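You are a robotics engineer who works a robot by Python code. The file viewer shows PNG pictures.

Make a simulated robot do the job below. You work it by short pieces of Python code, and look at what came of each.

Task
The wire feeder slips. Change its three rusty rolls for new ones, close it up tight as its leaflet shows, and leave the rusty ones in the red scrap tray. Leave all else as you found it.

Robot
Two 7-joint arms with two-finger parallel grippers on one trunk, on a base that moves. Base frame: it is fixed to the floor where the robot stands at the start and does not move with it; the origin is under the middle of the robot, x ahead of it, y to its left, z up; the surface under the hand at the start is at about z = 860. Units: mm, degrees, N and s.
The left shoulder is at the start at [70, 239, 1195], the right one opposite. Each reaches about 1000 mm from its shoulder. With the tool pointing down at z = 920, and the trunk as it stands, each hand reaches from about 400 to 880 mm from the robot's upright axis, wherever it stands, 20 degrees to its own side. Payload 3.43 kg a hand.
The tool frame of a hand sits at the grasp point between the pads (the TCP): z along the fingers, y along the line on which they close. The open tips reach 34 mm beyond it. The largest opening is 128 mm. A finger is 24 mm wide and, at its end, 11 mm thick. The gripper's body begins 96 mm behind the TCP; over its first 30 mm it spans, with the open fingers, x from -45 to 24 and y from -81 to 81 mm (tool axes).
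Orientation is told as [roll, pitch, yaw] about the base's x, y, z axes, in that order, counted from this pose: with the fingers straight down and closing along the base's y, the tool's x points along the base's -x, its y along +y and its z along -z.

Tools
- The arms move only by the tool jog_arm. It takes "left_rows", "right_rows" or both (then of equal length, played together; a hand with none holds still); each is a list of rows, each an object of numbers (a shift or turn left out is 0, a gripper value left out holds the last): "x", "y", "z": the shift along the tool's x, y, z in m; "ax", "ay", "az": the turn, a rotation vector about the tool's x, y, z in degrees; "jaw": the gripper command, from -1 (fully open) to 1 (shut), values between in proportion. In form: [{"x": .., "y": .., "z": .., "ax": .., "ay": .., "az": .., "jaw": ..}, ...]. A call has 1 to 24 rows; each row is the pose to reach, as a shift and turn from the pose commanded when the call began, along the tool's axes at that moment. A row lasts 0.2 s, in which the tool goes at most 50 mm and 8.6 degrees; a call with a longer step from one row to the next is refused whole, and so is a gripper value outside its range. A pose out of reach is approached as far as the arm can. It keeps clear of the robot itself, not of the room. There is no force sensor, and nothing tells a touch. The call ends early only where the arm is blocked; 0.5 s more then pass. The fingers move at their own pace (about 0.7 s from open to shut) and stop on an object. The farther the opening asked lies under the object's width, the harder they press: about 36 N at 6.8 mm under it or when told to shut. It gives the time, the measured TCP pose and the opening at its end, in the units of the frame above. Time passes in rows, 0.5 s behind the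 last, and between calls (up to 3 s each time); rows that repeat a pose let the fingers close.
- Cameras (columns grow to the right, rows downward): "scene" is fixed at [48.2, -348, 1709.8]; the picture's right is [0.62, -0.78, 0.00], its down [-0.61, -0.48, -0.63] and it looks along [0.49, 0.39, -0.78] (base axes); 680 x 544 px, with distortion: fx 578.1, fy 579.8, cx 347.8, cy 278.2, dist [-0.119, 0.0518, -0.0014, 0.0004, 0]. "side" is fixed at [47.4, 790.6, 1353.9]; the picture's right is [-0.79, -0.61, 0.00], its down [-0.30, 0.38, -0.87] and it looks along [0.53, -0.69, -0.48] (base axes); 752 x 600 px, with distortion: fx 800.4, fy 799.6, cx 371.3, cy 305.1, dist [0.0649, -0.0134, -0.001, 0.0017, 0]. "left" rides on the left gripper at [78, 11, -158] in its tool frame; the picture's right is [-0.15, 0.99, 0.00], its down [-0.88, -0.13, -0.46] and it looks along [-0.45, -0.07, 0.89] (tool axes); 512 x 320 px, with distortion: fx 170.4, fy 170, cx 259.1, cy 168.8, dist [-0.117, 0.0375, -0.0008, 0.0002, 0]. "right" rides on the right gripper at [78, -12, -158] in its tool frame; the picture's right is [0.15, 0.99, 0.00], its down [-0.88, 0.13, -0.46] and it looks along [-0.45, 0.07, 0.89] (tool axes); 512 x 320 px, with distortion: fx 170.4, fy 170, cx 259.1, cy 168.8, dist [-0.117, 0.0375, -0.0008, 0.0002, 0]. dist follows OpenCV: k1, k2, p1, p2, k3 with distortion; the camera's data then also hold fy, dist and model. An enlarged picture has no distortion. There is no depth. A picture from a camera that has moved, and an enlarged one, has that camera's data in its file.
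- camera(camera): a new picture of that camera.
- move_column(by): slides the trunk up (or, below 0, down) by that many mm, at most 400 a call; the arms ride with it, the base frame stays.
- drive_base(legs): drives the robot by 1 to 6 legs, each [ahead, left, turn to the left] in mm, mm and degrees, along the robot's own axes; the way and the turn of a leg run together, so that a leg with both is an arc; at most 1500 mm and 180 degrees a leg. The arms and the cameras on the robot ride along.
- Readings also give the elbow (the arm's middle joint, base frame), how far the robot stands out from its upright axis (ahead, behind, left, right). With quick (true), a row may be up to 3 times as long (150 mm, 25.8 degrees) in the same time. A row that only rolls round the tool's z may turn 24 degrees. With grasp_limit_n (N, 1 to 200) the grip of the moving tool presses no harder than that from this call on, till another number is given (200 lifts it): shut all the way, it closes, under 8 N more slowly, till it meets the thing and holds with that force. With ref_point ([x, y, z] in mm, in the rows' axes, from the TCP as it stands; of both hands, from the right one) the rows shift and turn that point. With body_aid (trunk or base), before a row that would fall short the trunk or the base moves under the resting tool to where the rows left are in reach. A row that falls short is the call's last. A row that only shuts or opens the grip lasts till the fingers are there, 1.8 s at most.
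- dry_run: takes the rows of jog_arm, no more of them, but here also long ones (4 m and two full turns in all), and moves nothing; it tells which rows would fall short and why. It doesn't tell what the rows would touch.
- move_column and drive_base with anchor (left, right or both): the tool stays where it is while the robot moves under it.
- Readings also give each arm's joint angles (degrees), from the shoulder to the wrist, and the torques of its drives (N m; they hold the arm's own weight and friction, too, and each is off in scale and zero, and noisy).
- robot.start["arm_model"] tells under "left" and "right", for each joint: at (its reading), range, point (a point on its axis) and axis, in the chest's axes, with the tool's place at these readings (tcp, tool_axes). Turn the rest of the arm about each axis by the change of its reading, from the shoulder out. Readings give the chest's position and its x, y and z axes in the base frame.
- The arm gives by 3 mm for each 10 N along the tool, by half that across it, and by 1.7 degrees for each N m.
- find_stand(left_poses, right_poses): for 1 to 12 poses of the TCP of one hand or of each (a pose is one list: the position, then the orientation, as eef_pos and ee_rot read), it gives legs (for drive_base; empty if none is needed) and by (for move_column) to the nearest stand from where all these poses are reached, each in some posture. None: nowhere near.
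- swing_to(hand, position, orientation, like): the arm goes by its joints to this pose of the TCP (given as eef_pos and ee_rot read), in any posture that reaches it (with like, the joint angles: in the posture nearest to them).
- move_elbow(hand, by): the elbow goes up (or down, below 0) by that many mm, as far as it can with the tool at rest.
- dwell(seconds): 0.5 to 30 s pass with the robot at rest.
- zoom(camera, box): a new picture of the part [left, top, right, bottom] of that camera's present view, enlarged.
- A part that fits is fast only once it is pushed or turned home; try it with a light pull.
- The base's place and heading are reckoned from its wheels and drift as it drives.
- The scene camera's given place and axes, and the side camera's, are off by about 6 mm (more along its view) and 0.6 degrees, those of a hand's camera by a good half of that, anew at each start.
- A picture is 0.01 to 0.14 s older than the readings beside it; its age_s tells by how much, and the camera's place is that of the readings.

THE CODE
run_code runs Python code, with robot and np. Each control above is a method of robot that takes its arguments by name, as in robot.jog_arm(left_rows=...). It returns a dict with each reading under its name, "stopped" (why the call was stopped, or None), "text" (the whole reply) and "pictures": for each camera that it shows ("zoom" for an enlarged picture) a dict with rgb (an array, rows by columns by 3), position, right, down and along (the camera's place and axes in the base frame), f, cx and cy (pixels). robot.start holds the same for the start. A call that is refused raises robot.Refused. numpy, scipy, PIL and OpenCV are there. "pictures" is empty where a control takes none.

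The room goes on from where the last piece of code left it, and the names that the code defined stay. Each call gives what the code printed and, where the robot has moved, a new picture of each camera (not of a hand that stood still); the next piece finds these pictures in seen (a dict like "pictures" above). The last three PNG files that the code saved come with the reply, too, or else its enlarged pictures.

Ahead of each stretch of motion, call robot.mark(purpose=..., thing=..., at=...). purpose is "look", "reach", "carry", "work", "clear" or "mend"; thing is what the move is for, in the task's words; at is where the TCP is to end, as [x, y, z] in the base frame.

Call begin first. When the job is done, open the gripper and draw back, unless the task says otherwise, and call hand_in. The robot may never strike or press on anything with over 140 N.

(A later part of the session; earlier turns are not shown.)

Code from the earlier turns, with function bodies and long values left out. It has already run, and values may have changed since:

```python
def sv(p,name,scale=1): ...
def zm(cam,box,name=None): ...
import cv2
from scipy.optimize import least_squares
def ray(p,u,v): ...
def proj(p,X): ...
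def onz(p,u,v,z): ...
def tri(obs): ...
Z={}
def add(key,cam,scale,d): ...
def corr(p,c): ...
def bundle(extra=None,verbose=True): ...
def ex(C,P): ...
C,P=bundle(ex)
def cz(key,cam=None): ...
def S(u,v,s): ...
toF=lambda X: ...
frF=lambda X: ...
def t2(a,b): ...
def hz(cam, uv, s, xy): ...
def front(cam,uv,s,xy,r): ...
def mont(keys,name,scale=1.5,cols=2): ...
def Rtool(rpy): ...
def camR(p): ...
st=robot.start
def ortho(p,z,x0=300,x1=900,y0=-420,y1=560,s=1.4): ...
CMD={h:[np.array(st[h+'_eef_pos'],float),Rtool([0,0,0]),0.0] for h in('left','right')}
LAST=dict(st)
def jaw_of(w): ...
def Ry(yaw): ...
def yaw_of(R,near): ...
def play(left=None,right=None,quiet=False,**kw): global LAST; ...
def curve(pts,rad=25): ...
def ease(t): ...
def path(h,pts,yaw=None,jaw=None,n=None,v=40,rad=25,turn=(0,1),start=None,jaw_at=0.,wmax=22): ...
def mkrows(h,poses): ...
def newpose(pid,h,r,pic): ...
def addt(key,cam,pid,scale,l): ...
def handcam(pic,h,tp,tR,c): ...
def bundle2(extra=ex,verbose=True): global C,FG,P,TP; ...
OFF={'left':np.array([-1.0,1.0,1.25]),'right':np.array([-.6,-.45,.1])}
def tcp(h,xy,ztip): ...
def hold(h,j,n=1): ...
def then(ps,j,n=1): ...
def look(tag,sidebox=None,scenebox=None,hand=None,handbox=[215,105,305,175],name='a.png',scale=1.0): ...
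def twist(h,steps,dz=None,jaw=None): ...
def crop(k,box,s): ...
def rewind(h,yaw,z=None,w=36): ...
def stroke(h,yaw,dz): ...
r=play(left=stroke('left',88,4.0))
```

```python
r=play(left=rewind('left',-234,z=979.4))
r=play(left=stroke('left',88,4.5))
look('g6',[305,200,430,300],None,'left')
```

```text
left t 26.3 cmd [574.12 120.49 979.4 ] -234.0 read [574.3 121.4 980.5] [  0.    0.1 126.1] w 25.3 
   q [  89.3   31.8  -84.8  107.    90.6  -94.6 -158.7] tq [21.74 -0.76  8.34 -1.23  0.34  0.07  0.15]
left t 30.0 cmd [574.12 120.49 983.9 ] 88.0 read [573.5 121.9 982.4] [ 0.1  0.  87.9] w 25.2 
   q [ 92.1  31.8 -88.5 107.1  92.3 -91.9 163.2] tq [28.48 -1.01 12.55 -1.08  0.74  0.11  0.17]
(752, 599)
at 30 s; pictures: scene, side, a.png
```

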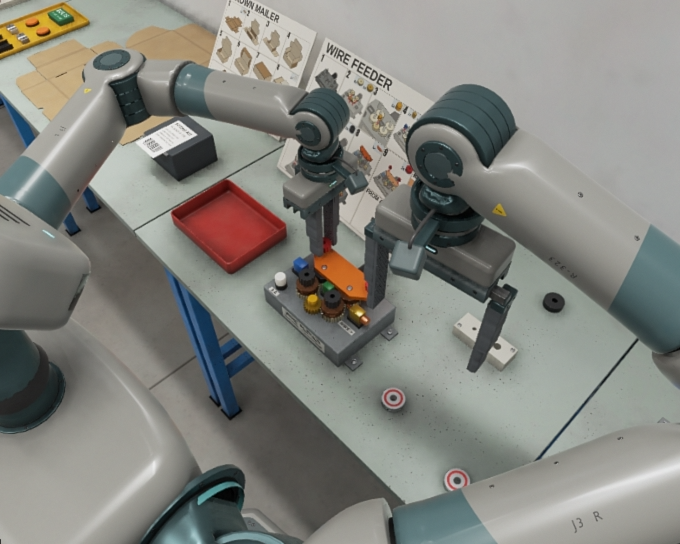

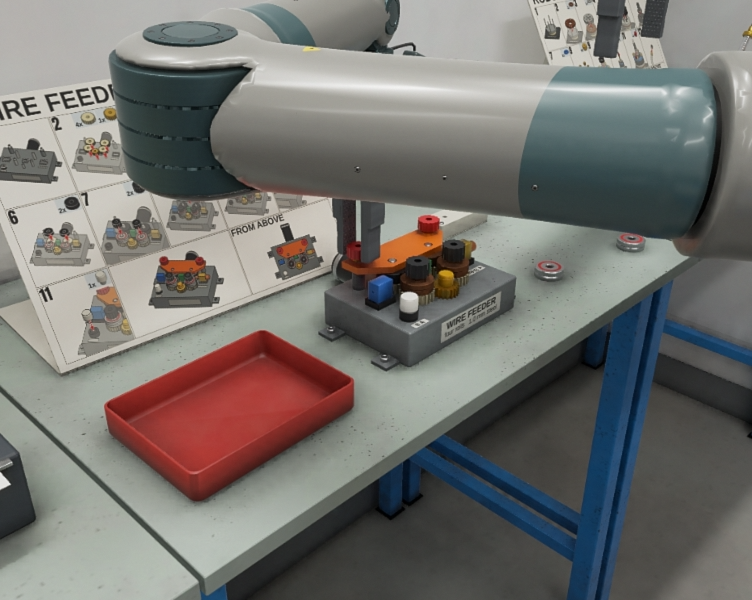

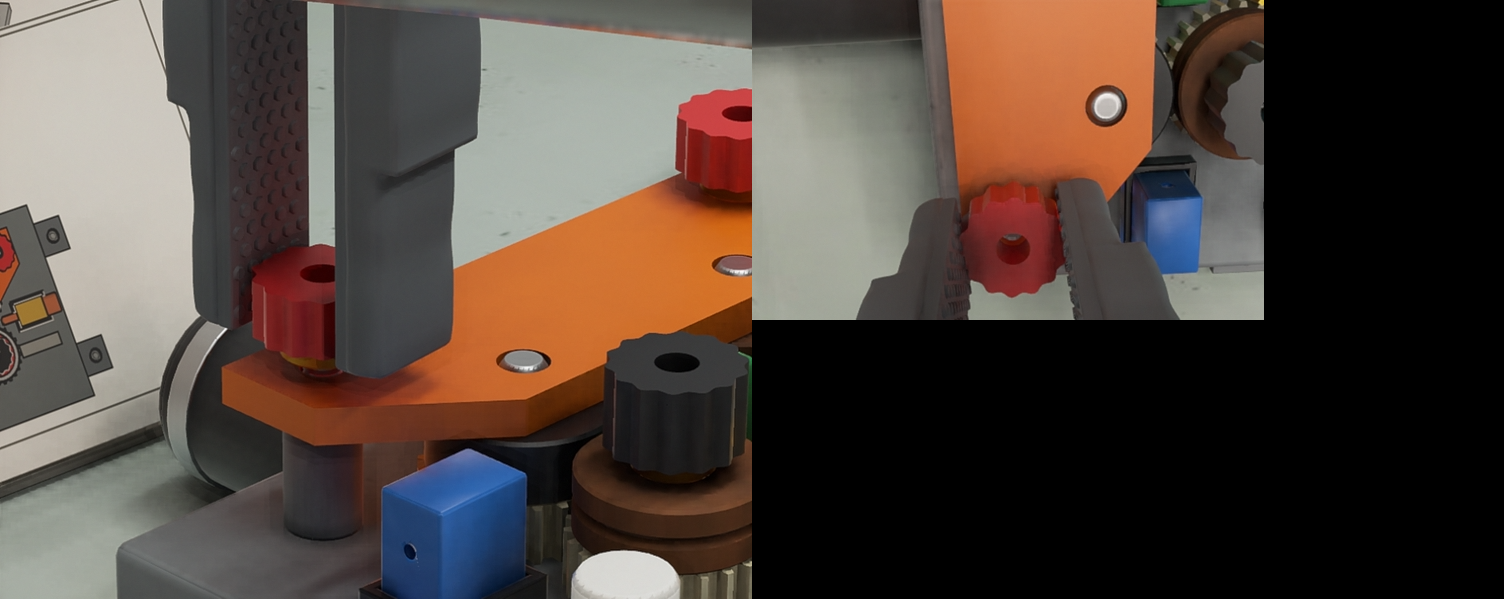

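```python
turned=936
for k in range(3):
    zg=977.5+1.25*turned/360
    r=play(left=rewind('left',-234,z=zg),quiet=True);t0=r['left_joint torques'][0];z0=r['left_eef_pos'][2]
    r=play(left=stroke('left',88,4.5),quiet=True);turned+=322
    t1=r['left_joint torques'][0];z1=r['left_eef_pos'][2]
    print(turned,t0,t1,z0,z1,CMD['left'][0][2],r['left_grip_width'])
    if t1<24.0 or z1-CMD['left'][0][2]>.6: break
look('g7',[305,200,430,300],None,'left')
```

```text
1258 22.33 27.58 982.5 984.9 985.25 25.8
1580 22.61 22.05 985.0 989.1 986.3680555555555 25.9
(752, 599)
at 46 s; pictures: scene, left, side, a.png
```

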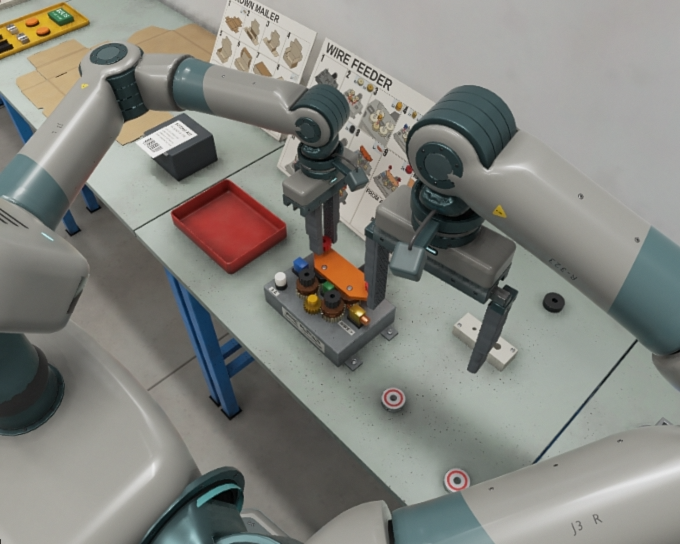

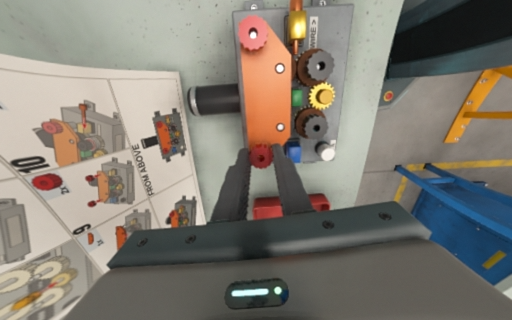

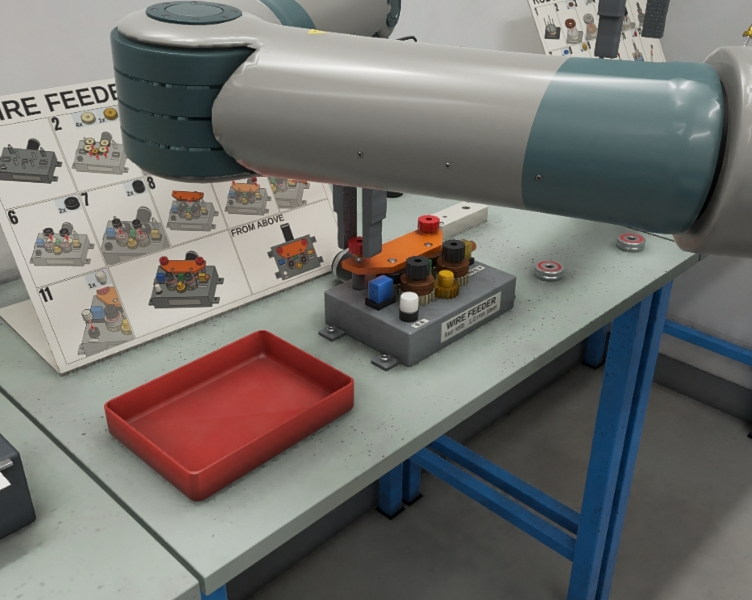

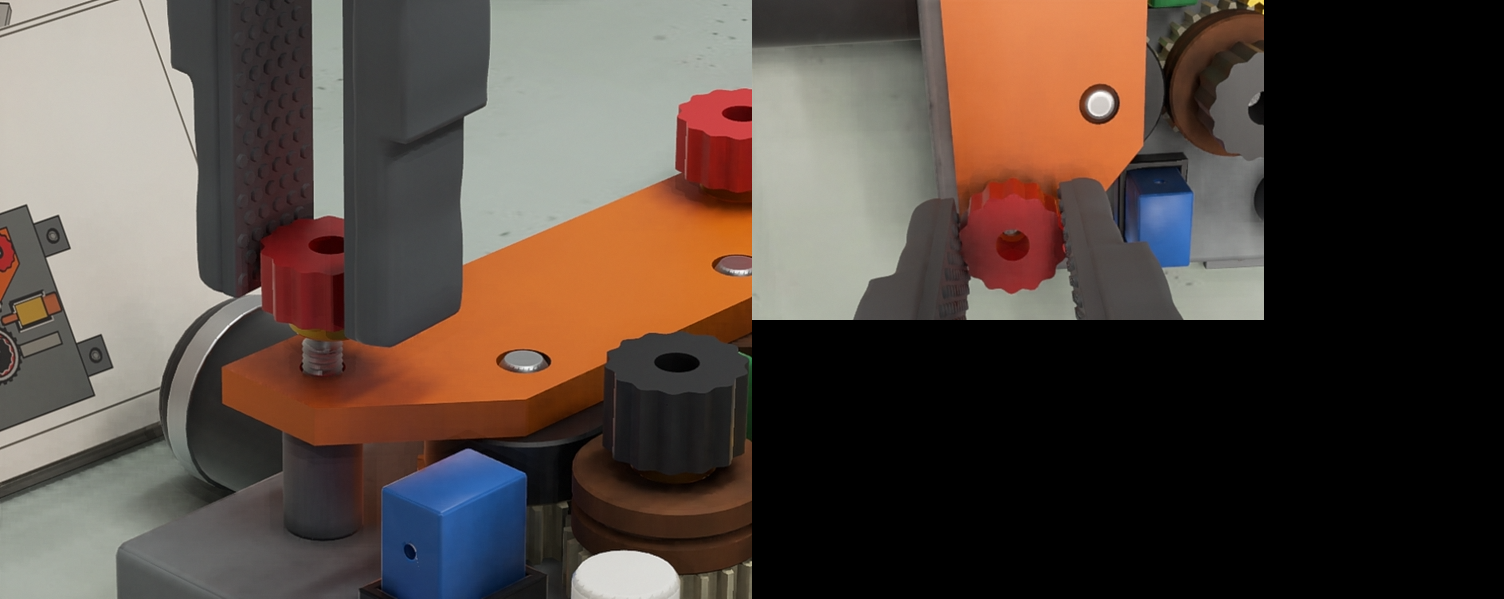

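```python
PARK={'redL':np.array([595,217.]),'redR':np.array([535,224.]),'blkL':np.array([475,231.]),'blkR':np.array([415,225.])}
YP=-97.4
c=CMD['left'][0];g=np.r_[PARK['redL'],896.8]
robot.mark(purpose='carry',thing='left red knob, to the table',at=g.tolist())
r=play(left=path('left',[c+[0,0,32],[g[0],g[1],c[2]+32],g+[0,0,3]],yaw=YP,n=22,rad=30)+[(g+[0,0,1],Ry(YP),None),(g,Ry(YP),None)])
look('p1',[240,260,365,360],[225,190,335,280],'left')
```

```text
left t 51.2 cmd [595.  217.  896.8] -97.4 read [594.5 217.9 900.3] [ -0.3   0.3 -97.1] w 25.9 
   q [ 85.1  41.9 -90.9 104.8  85.3 -87.  -34.1] tq [20.25 -0.25  7.84 -1.25  0.01  0.25  0.23]
(752, 599)
at 51 s; pictures: scene, left, side, a.png
```

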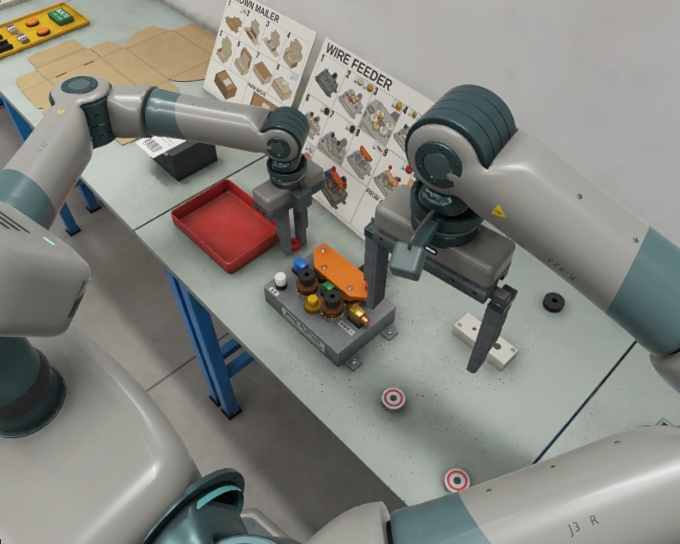

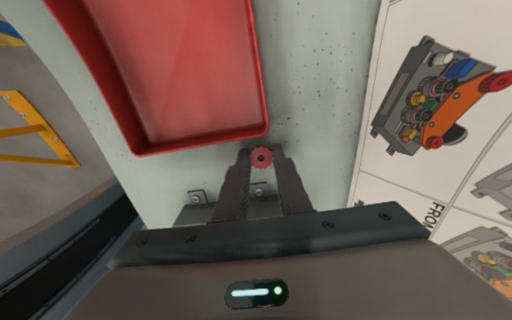

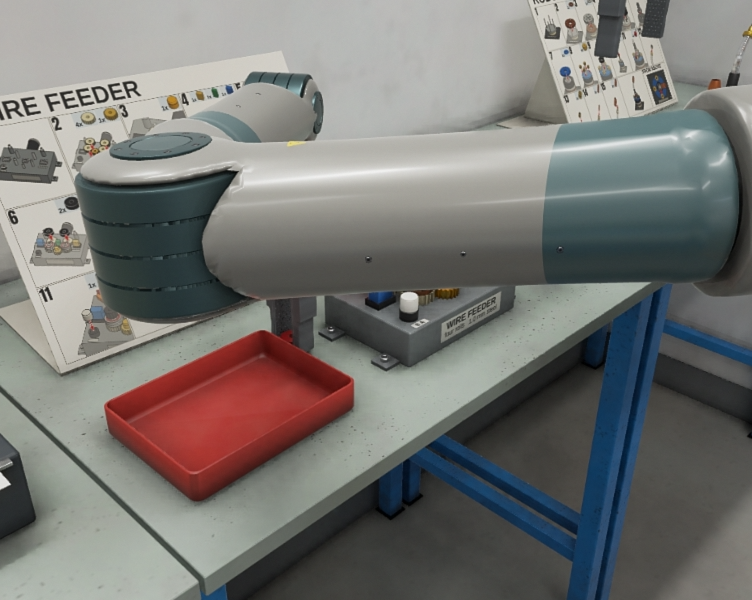

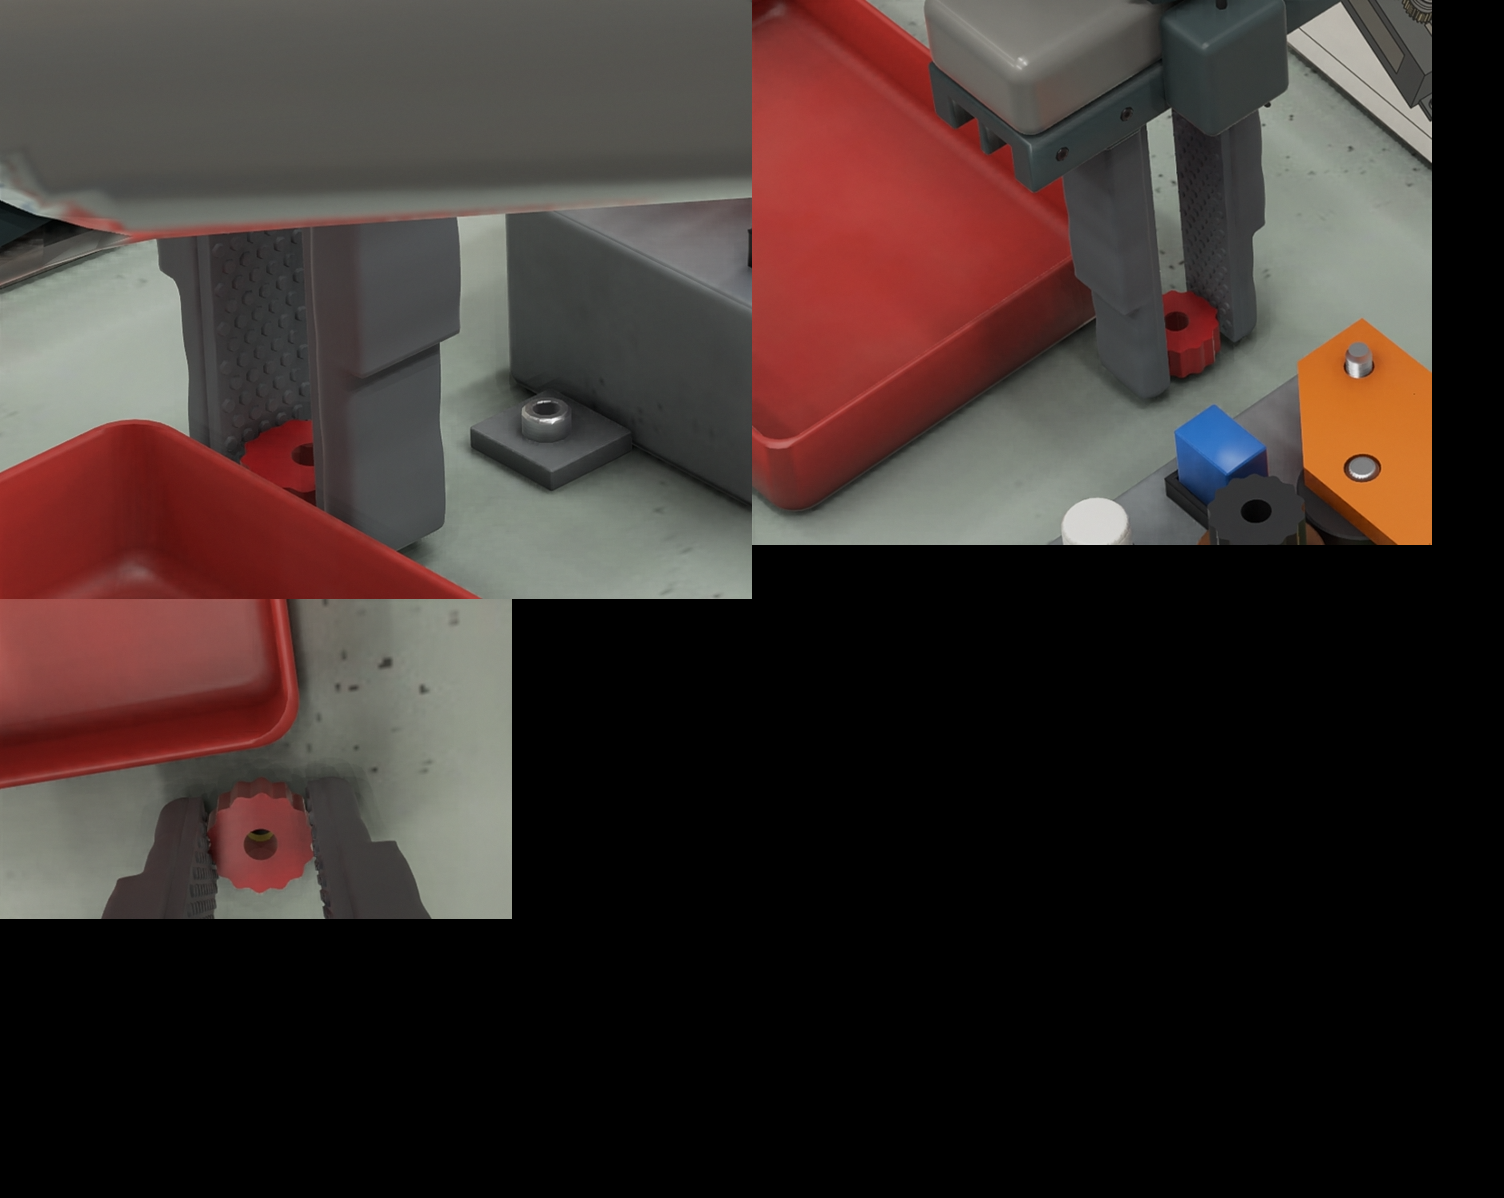

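```python
OFF['left']=np.array([-1.0,1.0,1.5])
g=tcp('left',P['redR'],945);c=CMD['left'][0]
for yw in(-250,-240,-230,80,90,100):
    ps=path('left',[[c[0],c[1],1020],[g[0],g[1],1020],g+[0,0,20]],yaw=yw,n=20,rad=35,turn=(.2,1))
    print(yw,robot.dry_run(left_rows=mkrows('left',ps))['text'][:130])
```

```text
-250 every row is in reach
-240 every row is in reach
-230 every row is in reach
80 every row is in reach
90 every row is in reach
100 every row is in reach
at 51 s; pictures: scene, side
```

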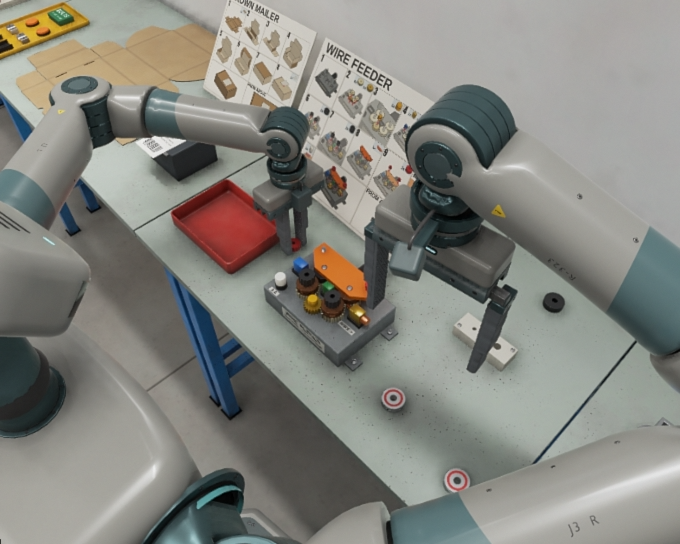

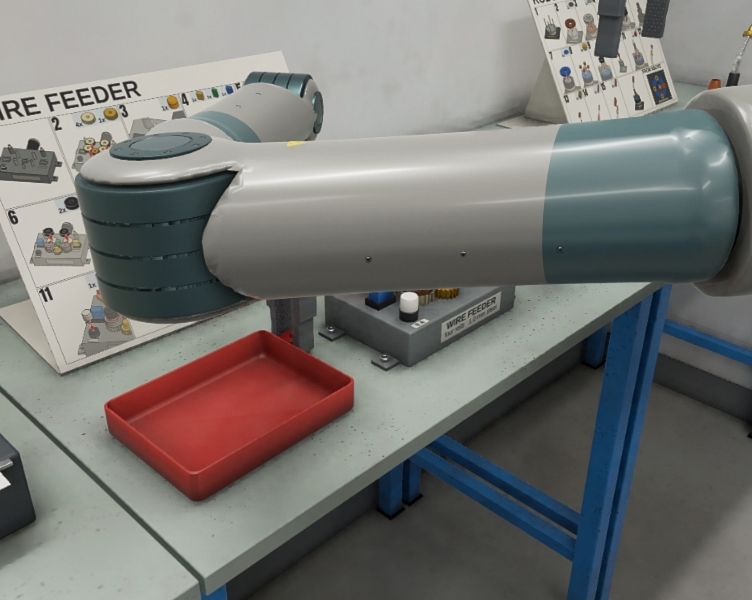

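```python
from scipy.ndimage import gaussian_filter,map_coordinates
def rect(cam,X,half=15,res=.1):
    a=np.arange(-half,half+res/2,res);Yg,Xg=np.meshgrid(-a,-a)
    uv=proj(cam,np.stack([X[0]+Xg,X[1]+Yg,np.full_like(Xg,X[2])],-1)).astype(np.float32)
    return cv2.remap(cam['rgb'],uv[...,0],uv[...,1],cv2.INTER_CUBIC)
def fitc(cam,X,r,search=3,chan=None,pol=0,arc=None,show=None):
    res=.1;half=r+search+2.5;im=rect(cam,X,half,res);c0=(im.shape[0]-1)/2
    G=im.astype(float) if chan is None else (im.astype(float)@np.array(chan,float))[...,None]
    gr=np.stack([gaussian_filter(G[...,k],2.0,order=(1,0)) for k in range(G.shape[2])],-1)
    gc=np.stack([gaussian_filter(G[...,k],2.0,order=(0,1)) for k in range(G.shape[2])],-1)
    th=np.radians(np.arange(0,360,4.) if arc is None else np.arange(arc[0],arc[1],3.));dr,dc=-np.cos(th),-np.sin(th)
    def rg(R_,C_):
        v=np.stack([map_coordinates(gr[...,k],[R_,C_],order=1)*dr+map_coordinates(gc[...,k],[R_,C_],order=1)*dc for k in range(G.shape[2])],-1)
        return np.linalg.norm(v,axis=-1) if pol==0 else np.maximum(pol*v.sum(-1),0)
    o=np.arange(-search,search+.01,.2)/res;A,B=np.meshgrid(o,o,indexing='ij')
    sc=np.sqrt(rg(c0+A[...,None]+r/res*dr,c0+B[...,None]+r/res*dc)).mean(-1)
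    i=np.unravel_index(sc.argmax(),sc.shape);x=np.array([c0+A[i],c0+B[i],r/res])
    for win in(7,4):
        t=np.arange(-win,win+.1,.25)[:,None]+x[2];v=rg(x[0]+t*dr,x[1]+t*dc);tt=t[v.argmax(0),0]
        pr,pc=x[0]+tt*dr,x[1]+tt*dc
        s=least_squares(lambda q:np.r_[np.hypot(pr-q[0],pc-q[1])-q[2],(q[2]-r/res)*(0.1 if arc is None else 5)],x,loss='cauchy',f_scale=1);x=s.x
    Y=np.array([X[0]-(x[0]-c0)*res,X[1]-(x[1]-c0)*res,X[2]])
    if show is not None:
        im=im.copy();cv2.circle(im,(int(x[1]*16),int(x[0]*16)),int(x[2]*16),(0,255,0),1,cv2.LINE_AA,4);show.append({'rgb':im})
    return Y,round(x[2]*res,2),round(float(np.median(np.abs(s.fun)))*res,2)
def cmdcam(pic,h): return handcam(pic,h,CMD[h][0],CMD[h][1],C[h])
def rawpix(h,X):
    # raw pixel of a point given in the commanded frame
    p=dict(st['pictures'][h]);q=cmdcam(p,h);d=np.asarray(X)-q['position'];x,y=d@q['right']/(d@q['along']),d@q['down']/(d@q['along'])
    r2=x*x+y*y;k=1+p['dist'][0]*r2+p['dist'][1]*r2*r2
    return p['cx']+p['f']*x*k,p['cy']+p['fy']*y*k
def hzoom(h,X,w=86):
    u,v=rawpix(h,X);hh=w*320/512;u=np.clip(u,w/2,512-w/2);v=np.clip(v,hh/2,320-hh/2)
    return cmdcam(zm(h,[int(u-w/2),int(v-hh/2),int(u+w/2),int(v+hh/2)]),h)
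robot.mark(purpose='clear',thing='left red knob',at=(c+[0,0,60]).tolist())
PARKC={'redL':CMD['left'][0].copy()}
play(left=hold('left',jaw_of(42)),quiet=True)
robot.mark(purpose='reach',thing='right red knob',at=g.tolist())
r=play(left=path('left',[[c[0],c[1],1020],[g[0],g[1],1020],g+[0,0,20]],yaw=-240,n=21,rad=35,turn=(.17,1)))
sh=[];X=P['redR']-OFF['left'];q=hzoom('left',X);Y=fitc(q,X,4.2,show=sh);print(X,Y)
mont([q]+sh,'a.png',1.5)
```

```text
left t 56.8 cmd [558.22  -2.53 997.5 ] -240.0 read [ 556.1   -3.4 1000.8] [ -0.1  -0.2 120.1] w 42.0 
   q [  91.7   16.2  -84.4  101.1   92.6  -95.8 -154.9] tq [23.35 -0.62  8.52 -1.83  0.11  0.06  0.16]
[558.22  -2.53 955.48] (array([560.06,  -2.18, 955.48]), np.float64(4.29), 0.03)
at 57 s; pictures: scene, left, side, a.png
```

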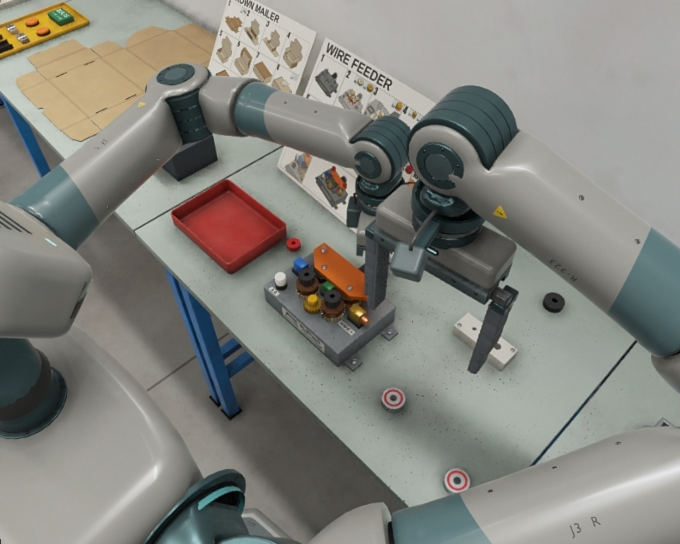

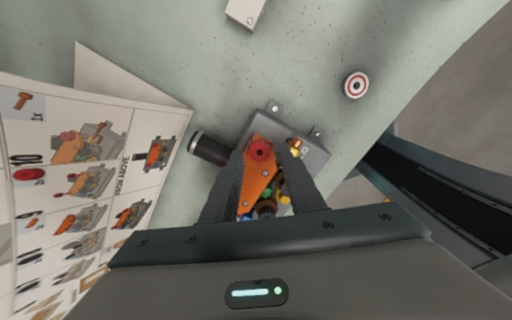

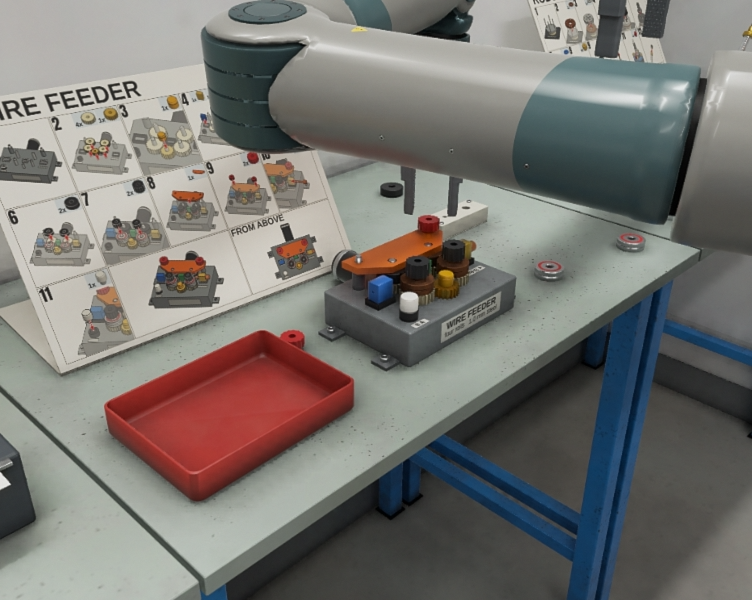

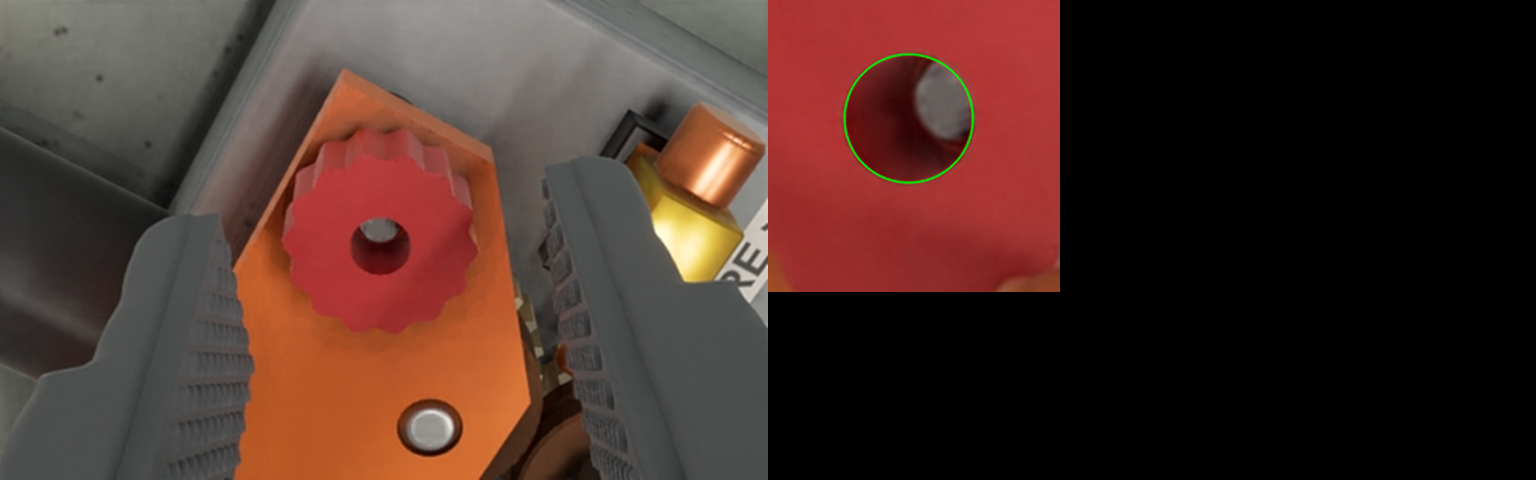

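```python
def unscrew(h,y0,y1,n=5,nmax=7):
    for k in range(nmax):
        if k:
            r=play(**{h:rewind(h,y0,z=zg)},quiet=True)
        t0=LAST[h+'_joint torques'][0];zs=CMD[h][0][2]
        r=play(**{h:stroke(h,y1,4.5 if k>=n-1 else 1.1)},quiet=True);zg=zs+1.1
        t1=r[h+'_joint torques'][0]
        print(k,'tq',t0,t1,'read',r[h+'_eef_pos'],'cmd z',round(CMD[h][0][2],1),'w',r[h+'_grip_width'],'q7',r[h+'_joint angles'][6])
        if k>=n-1 and t1-t0<1.8: return True
    return False
g=np.array([559.7,-2.0,977.0])
r=play(left=then(path('left',[g+[0,0,13],g],n=4,rad=6),1))
robot.mark(purpose='work',thing='unscrew right red knob',at=(g+[0,0,9]).tolist())
print(unscrew('left',-240,82))
look('g8',[365,170,490,270],None,'left')
```

```text
left t 58.6 cmd [559.7  -2.  977. ] -240.0 read [558.5  -2.7 979.7] [  0.   -0.2 120.2] w 25.8 
   q [  90.3   16.3  -86.1  101.    90.9  -93.9 -155.2] tq [24.09  0.19  8.22 -1.71 -0.34  0.1   0.19]
0 tq 24.09 23.42 read [557.7, -2.8, 980.5] cmd z 978.1 w 25.8 q7 166.6
1 tq 23.7 24.76 read [558.3, -3.1, 981.4] cmd z 979.2 w 25.2 q7 166.5
2 tq 23.95 25.39 read [558.7, -2.7, 982.1] cmd z 980.3 w 24.7 q7 166.3
3 tq 23.6 23.33 read [557.5, -0.8, 984.6] cmd z 981.4 w 24.3 q7 166.4
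4 tq 24.1 23.98 read [558.1, -2.5, 987.1] cmd z 985.9 w 25.5 q7 166.5
True
(752, 599)
at 95 s; pictures: scene, left, side, a.png
```

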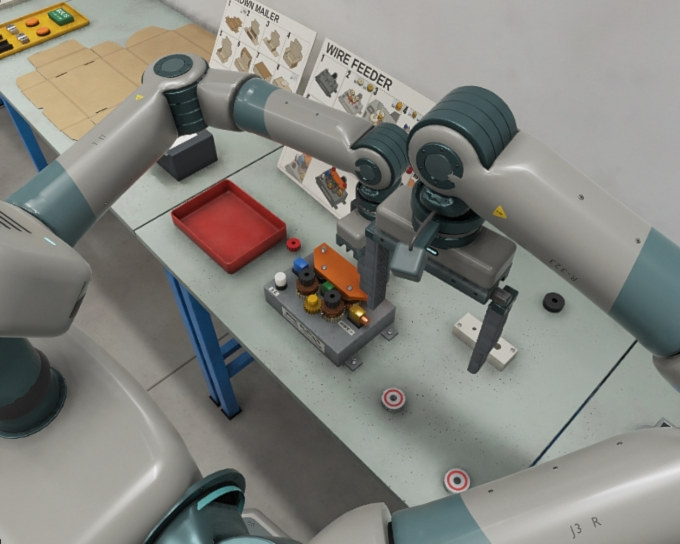

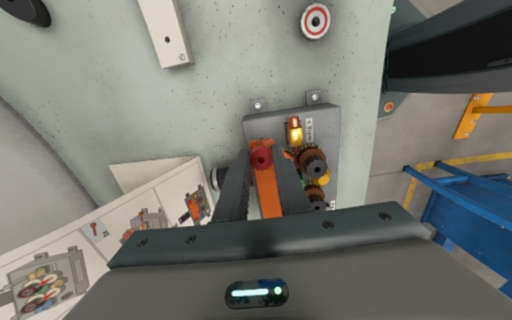

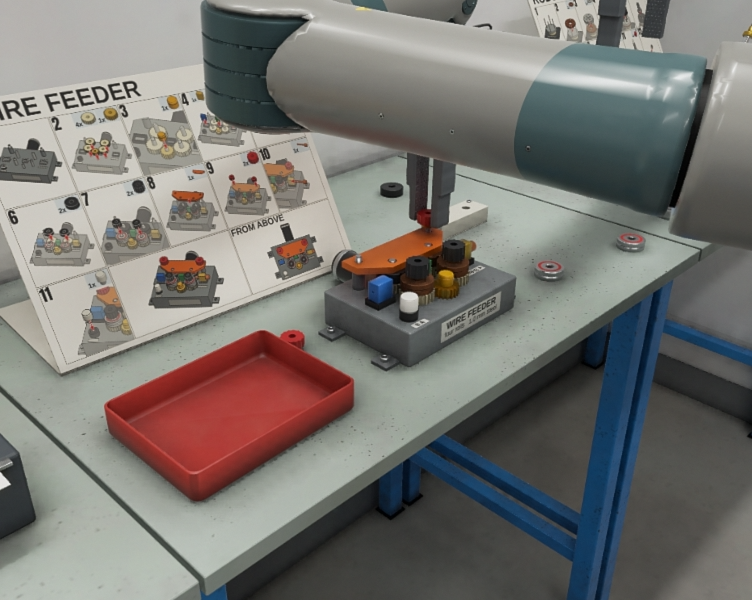

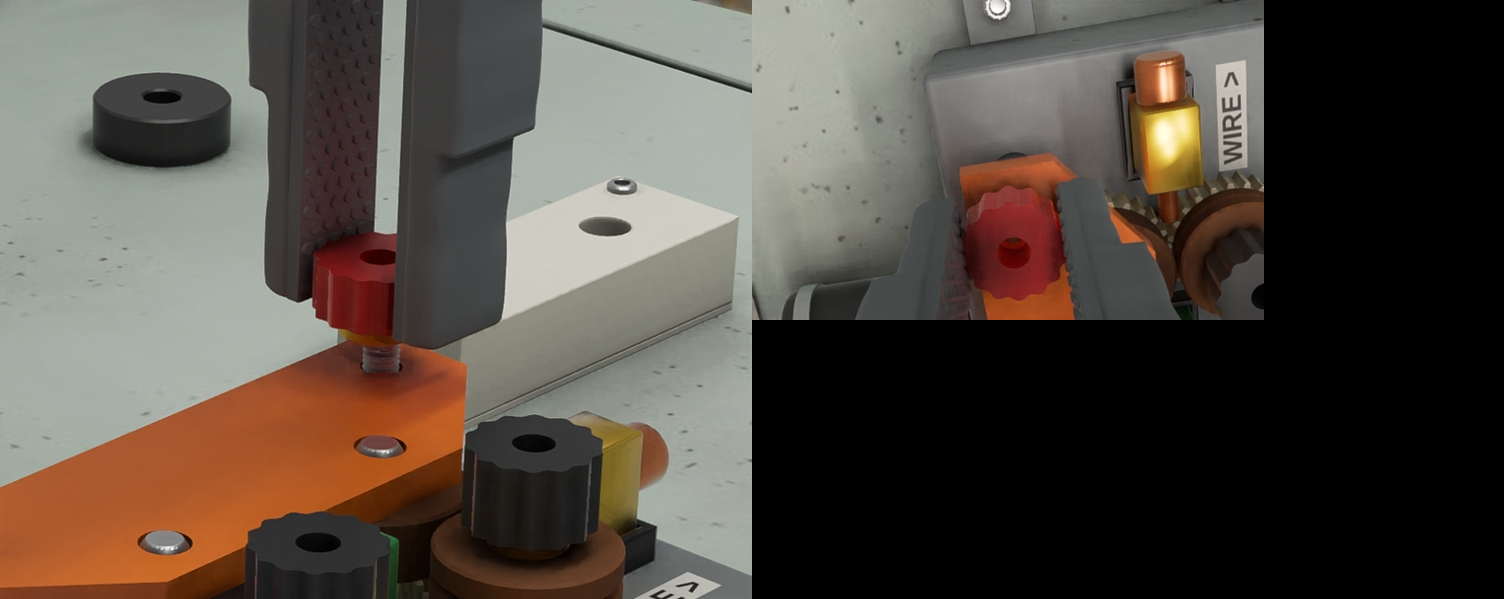

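```python
zt,dd=hz(cz('side_g8'),(380,257),1,P['redR']);print(zt,dd,hz(cz('side_g7'),(327,245),1,P['redL']))
c=CMD['left'][0];g=np.r_[PARK['redR'],c[2]-(zt-17-860.2)];print(g)
robot.mark(purpose='carry',thing='right red knob, to the table',at=g.tolist())
r=play(left=path('left',[c+[0,0,34],[g[0],g[1],c[2]+34],g+[0,0,3]],yaw=YP,n=22,rad=30)+[(g+[0,0,1],Ry(YP),None),(g,Ry(YP),None)])
PARKC['redR']=g.copy()
```

```text
964.9164078157485 1.107231385849103 (np.float64(966.2382419934131), np.float64(0.936995142893327))
[535.   224.   898.18]
left t 99.7 cmd [535.   224.   898.18] -97.4 read [535.  224.7 900.2] [ -0.1   0.1 -97.1] w 25.5 
   q [ 83.2  46.7 -88.2 117.1  84.1 -89.3 -26.9] tq [18.72  0.28  7.82 -0.95  0.01  0.06  0.14]
at 100 s; pictures: scene, left, side
```

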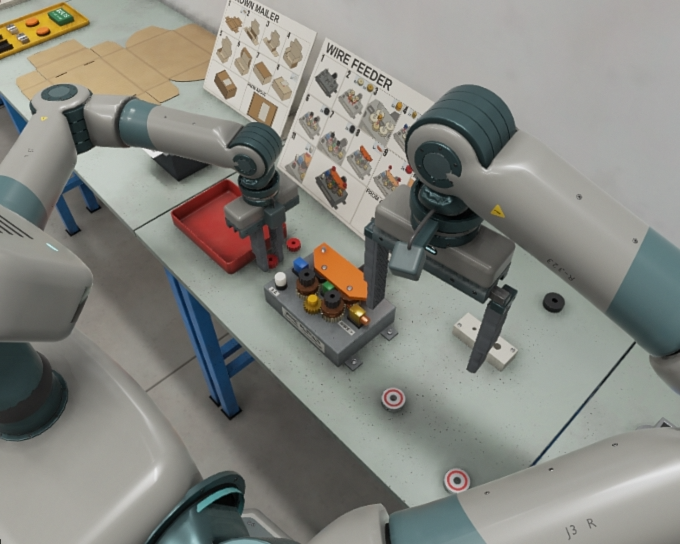

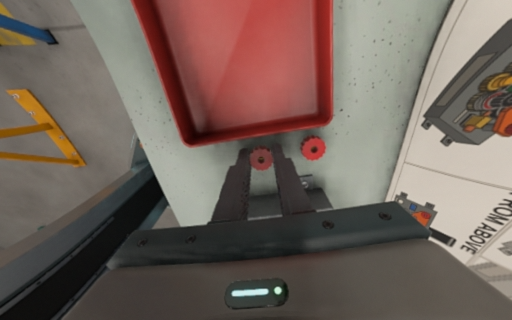

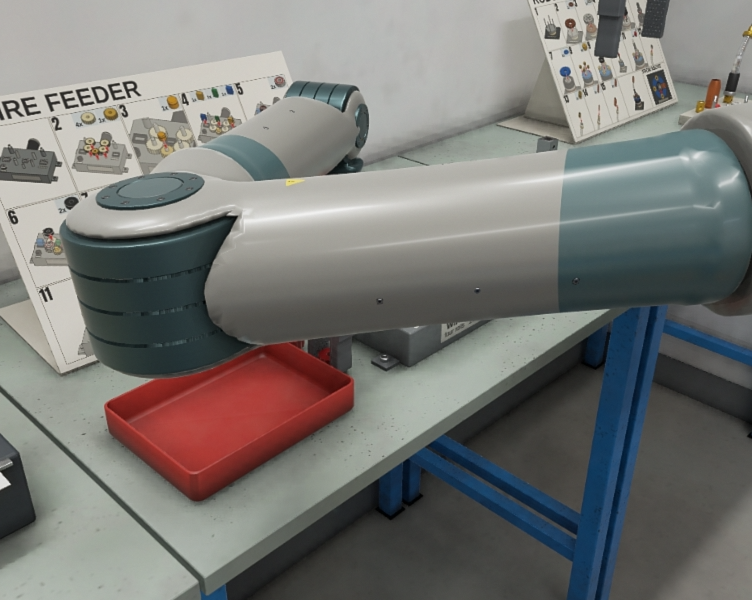

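```python
OFF['left']=np.array([-1.5,0.6,2.0])
def release(h,thing,w=42):
    c=CMD[h][0];robot.mark(purpose='clear',thing=thing,at=(c+[0,0,60]).tolist())
    return play(**{h:hold(h,jaw_of(w))},quiet=True)
release('left','right red knob');c=CMD['left'][0]
g=tcp('left',P['blkL'],943.5)
robot.mark(purpose='reach',thing='left black knob',at=g.tolist())
r=play(left=path('left',[[c[0],c[1],1015],[g[0],g[1],1015],g+[0,0,19]],yaw=-245,n=22,rad=30,turn=(.2,1)))
sh=[];X=P['blkL']-OFF['left'];q=hzoom('left',X);Y=fitc(q,X,4.3,show=sh);print(X,Y)
mont([q]+sh,'a.png',1.2)
```

```text
left t 105.4 cmd [505.34  99.6  994.5 ] -245.0 read [504.1 100.4 998.2] [ -0.1  -0.3 114.9] w 42.6 
   q [  90.    30.7  -81.2  118.2   94.1  -98.  -157.4] tq [20.58 -0.68  7.79 -2.29  0.16  0.08  0.13]
[505.34  99.6  951.62] (array([505.28,  98.89, 951.62]), np.float64(4.32), 0.02)
at 105 s; pictures: scene, left, side, a.png
```

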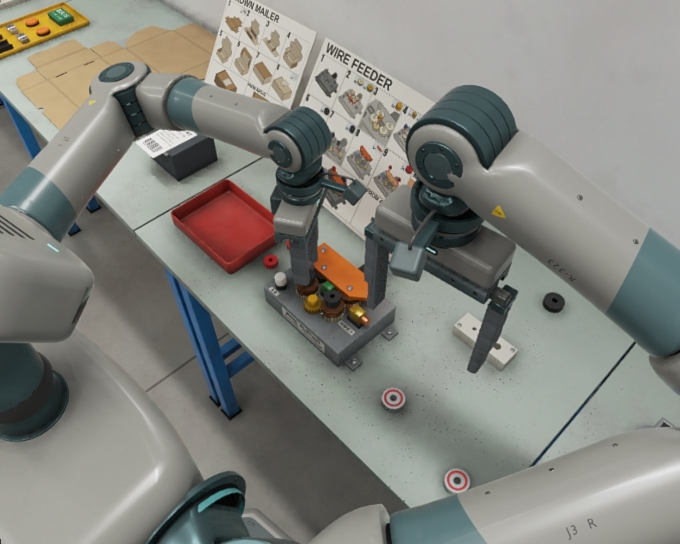

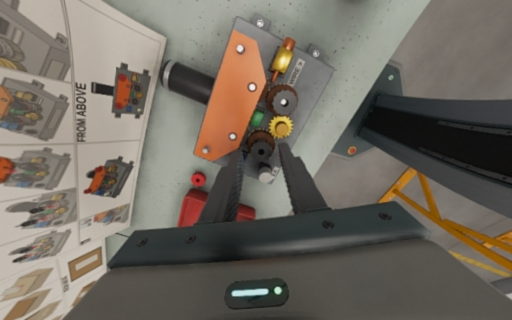

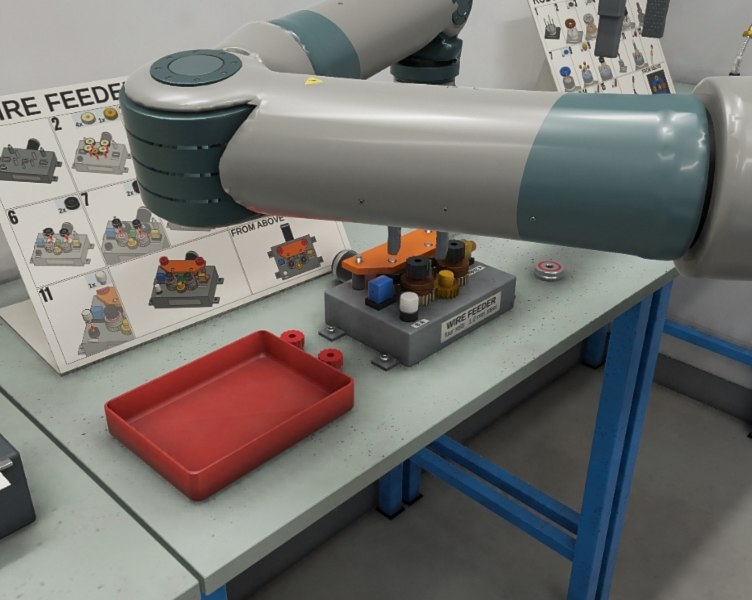

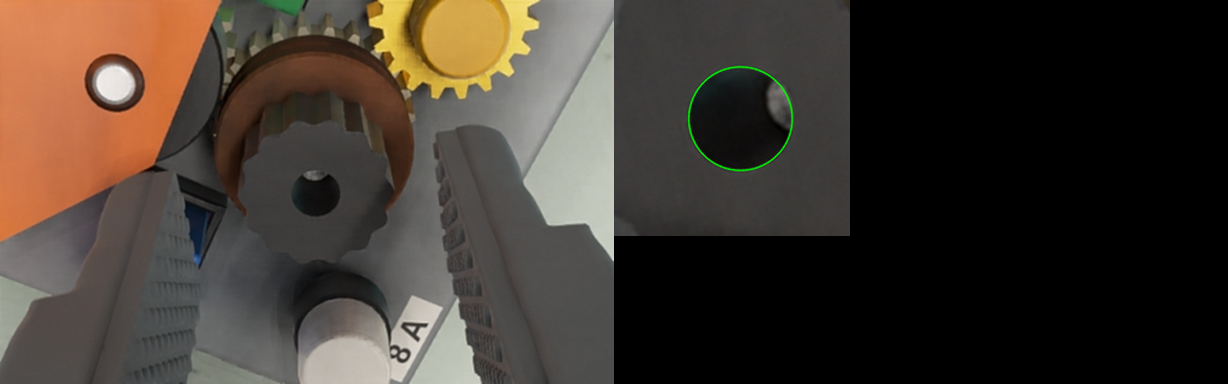

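```python
g=np.array([505.3,99.2,975.0])
r=play(left=then(path('left',[g+[0,0,13],g],n=4,rad=6),1))
robot.mark(purpose='work',thing='unscrew left black knob',at=(g+[0,0,9]).tolist())
print(unscrew('left',-245,78,n=3,nmax=6))
look('g9',[355,210,480,310],[260,235,370,325],'left')
```

```text
left t 107.0 cmd [505.3  99.2 975. ] -245.0 read [503.2  99.2 977.1] [  0.2   0.  114.7] w 25.8 
   q [  88.    31.   -82.1  118.7   91.7  -96.8 -157.6] tq [20.92  1.15  8.   -1.59 -0.28 -0.1   0.25]
0 tq 20.92 21.69 read [504.0, 98.4, 977.8] cmd z 976.1 w 25.8 q7 165.7
1 tq 19.65 21.55 read [504.6, 98.5, 980.5] cmd z 977.2 w 24.3 q7 165.0
2 tq 21.17 24.97 read [504.7, 99.3, 981.9] cmd z 981.7 w 24.4 q7 165.3
3 tq 21.32 26.04 read [503.5, 98.9, 981.9] cmd z 982.8 w 25.6 q7 165.2
4 tq 20.95 21.05 read [503.5, 99.9, 986.2] cmd z 983.9 w 26.0 q7 164.8
True
(752, 599)
at 143 s; pictures: scene, left, side, a.png
```

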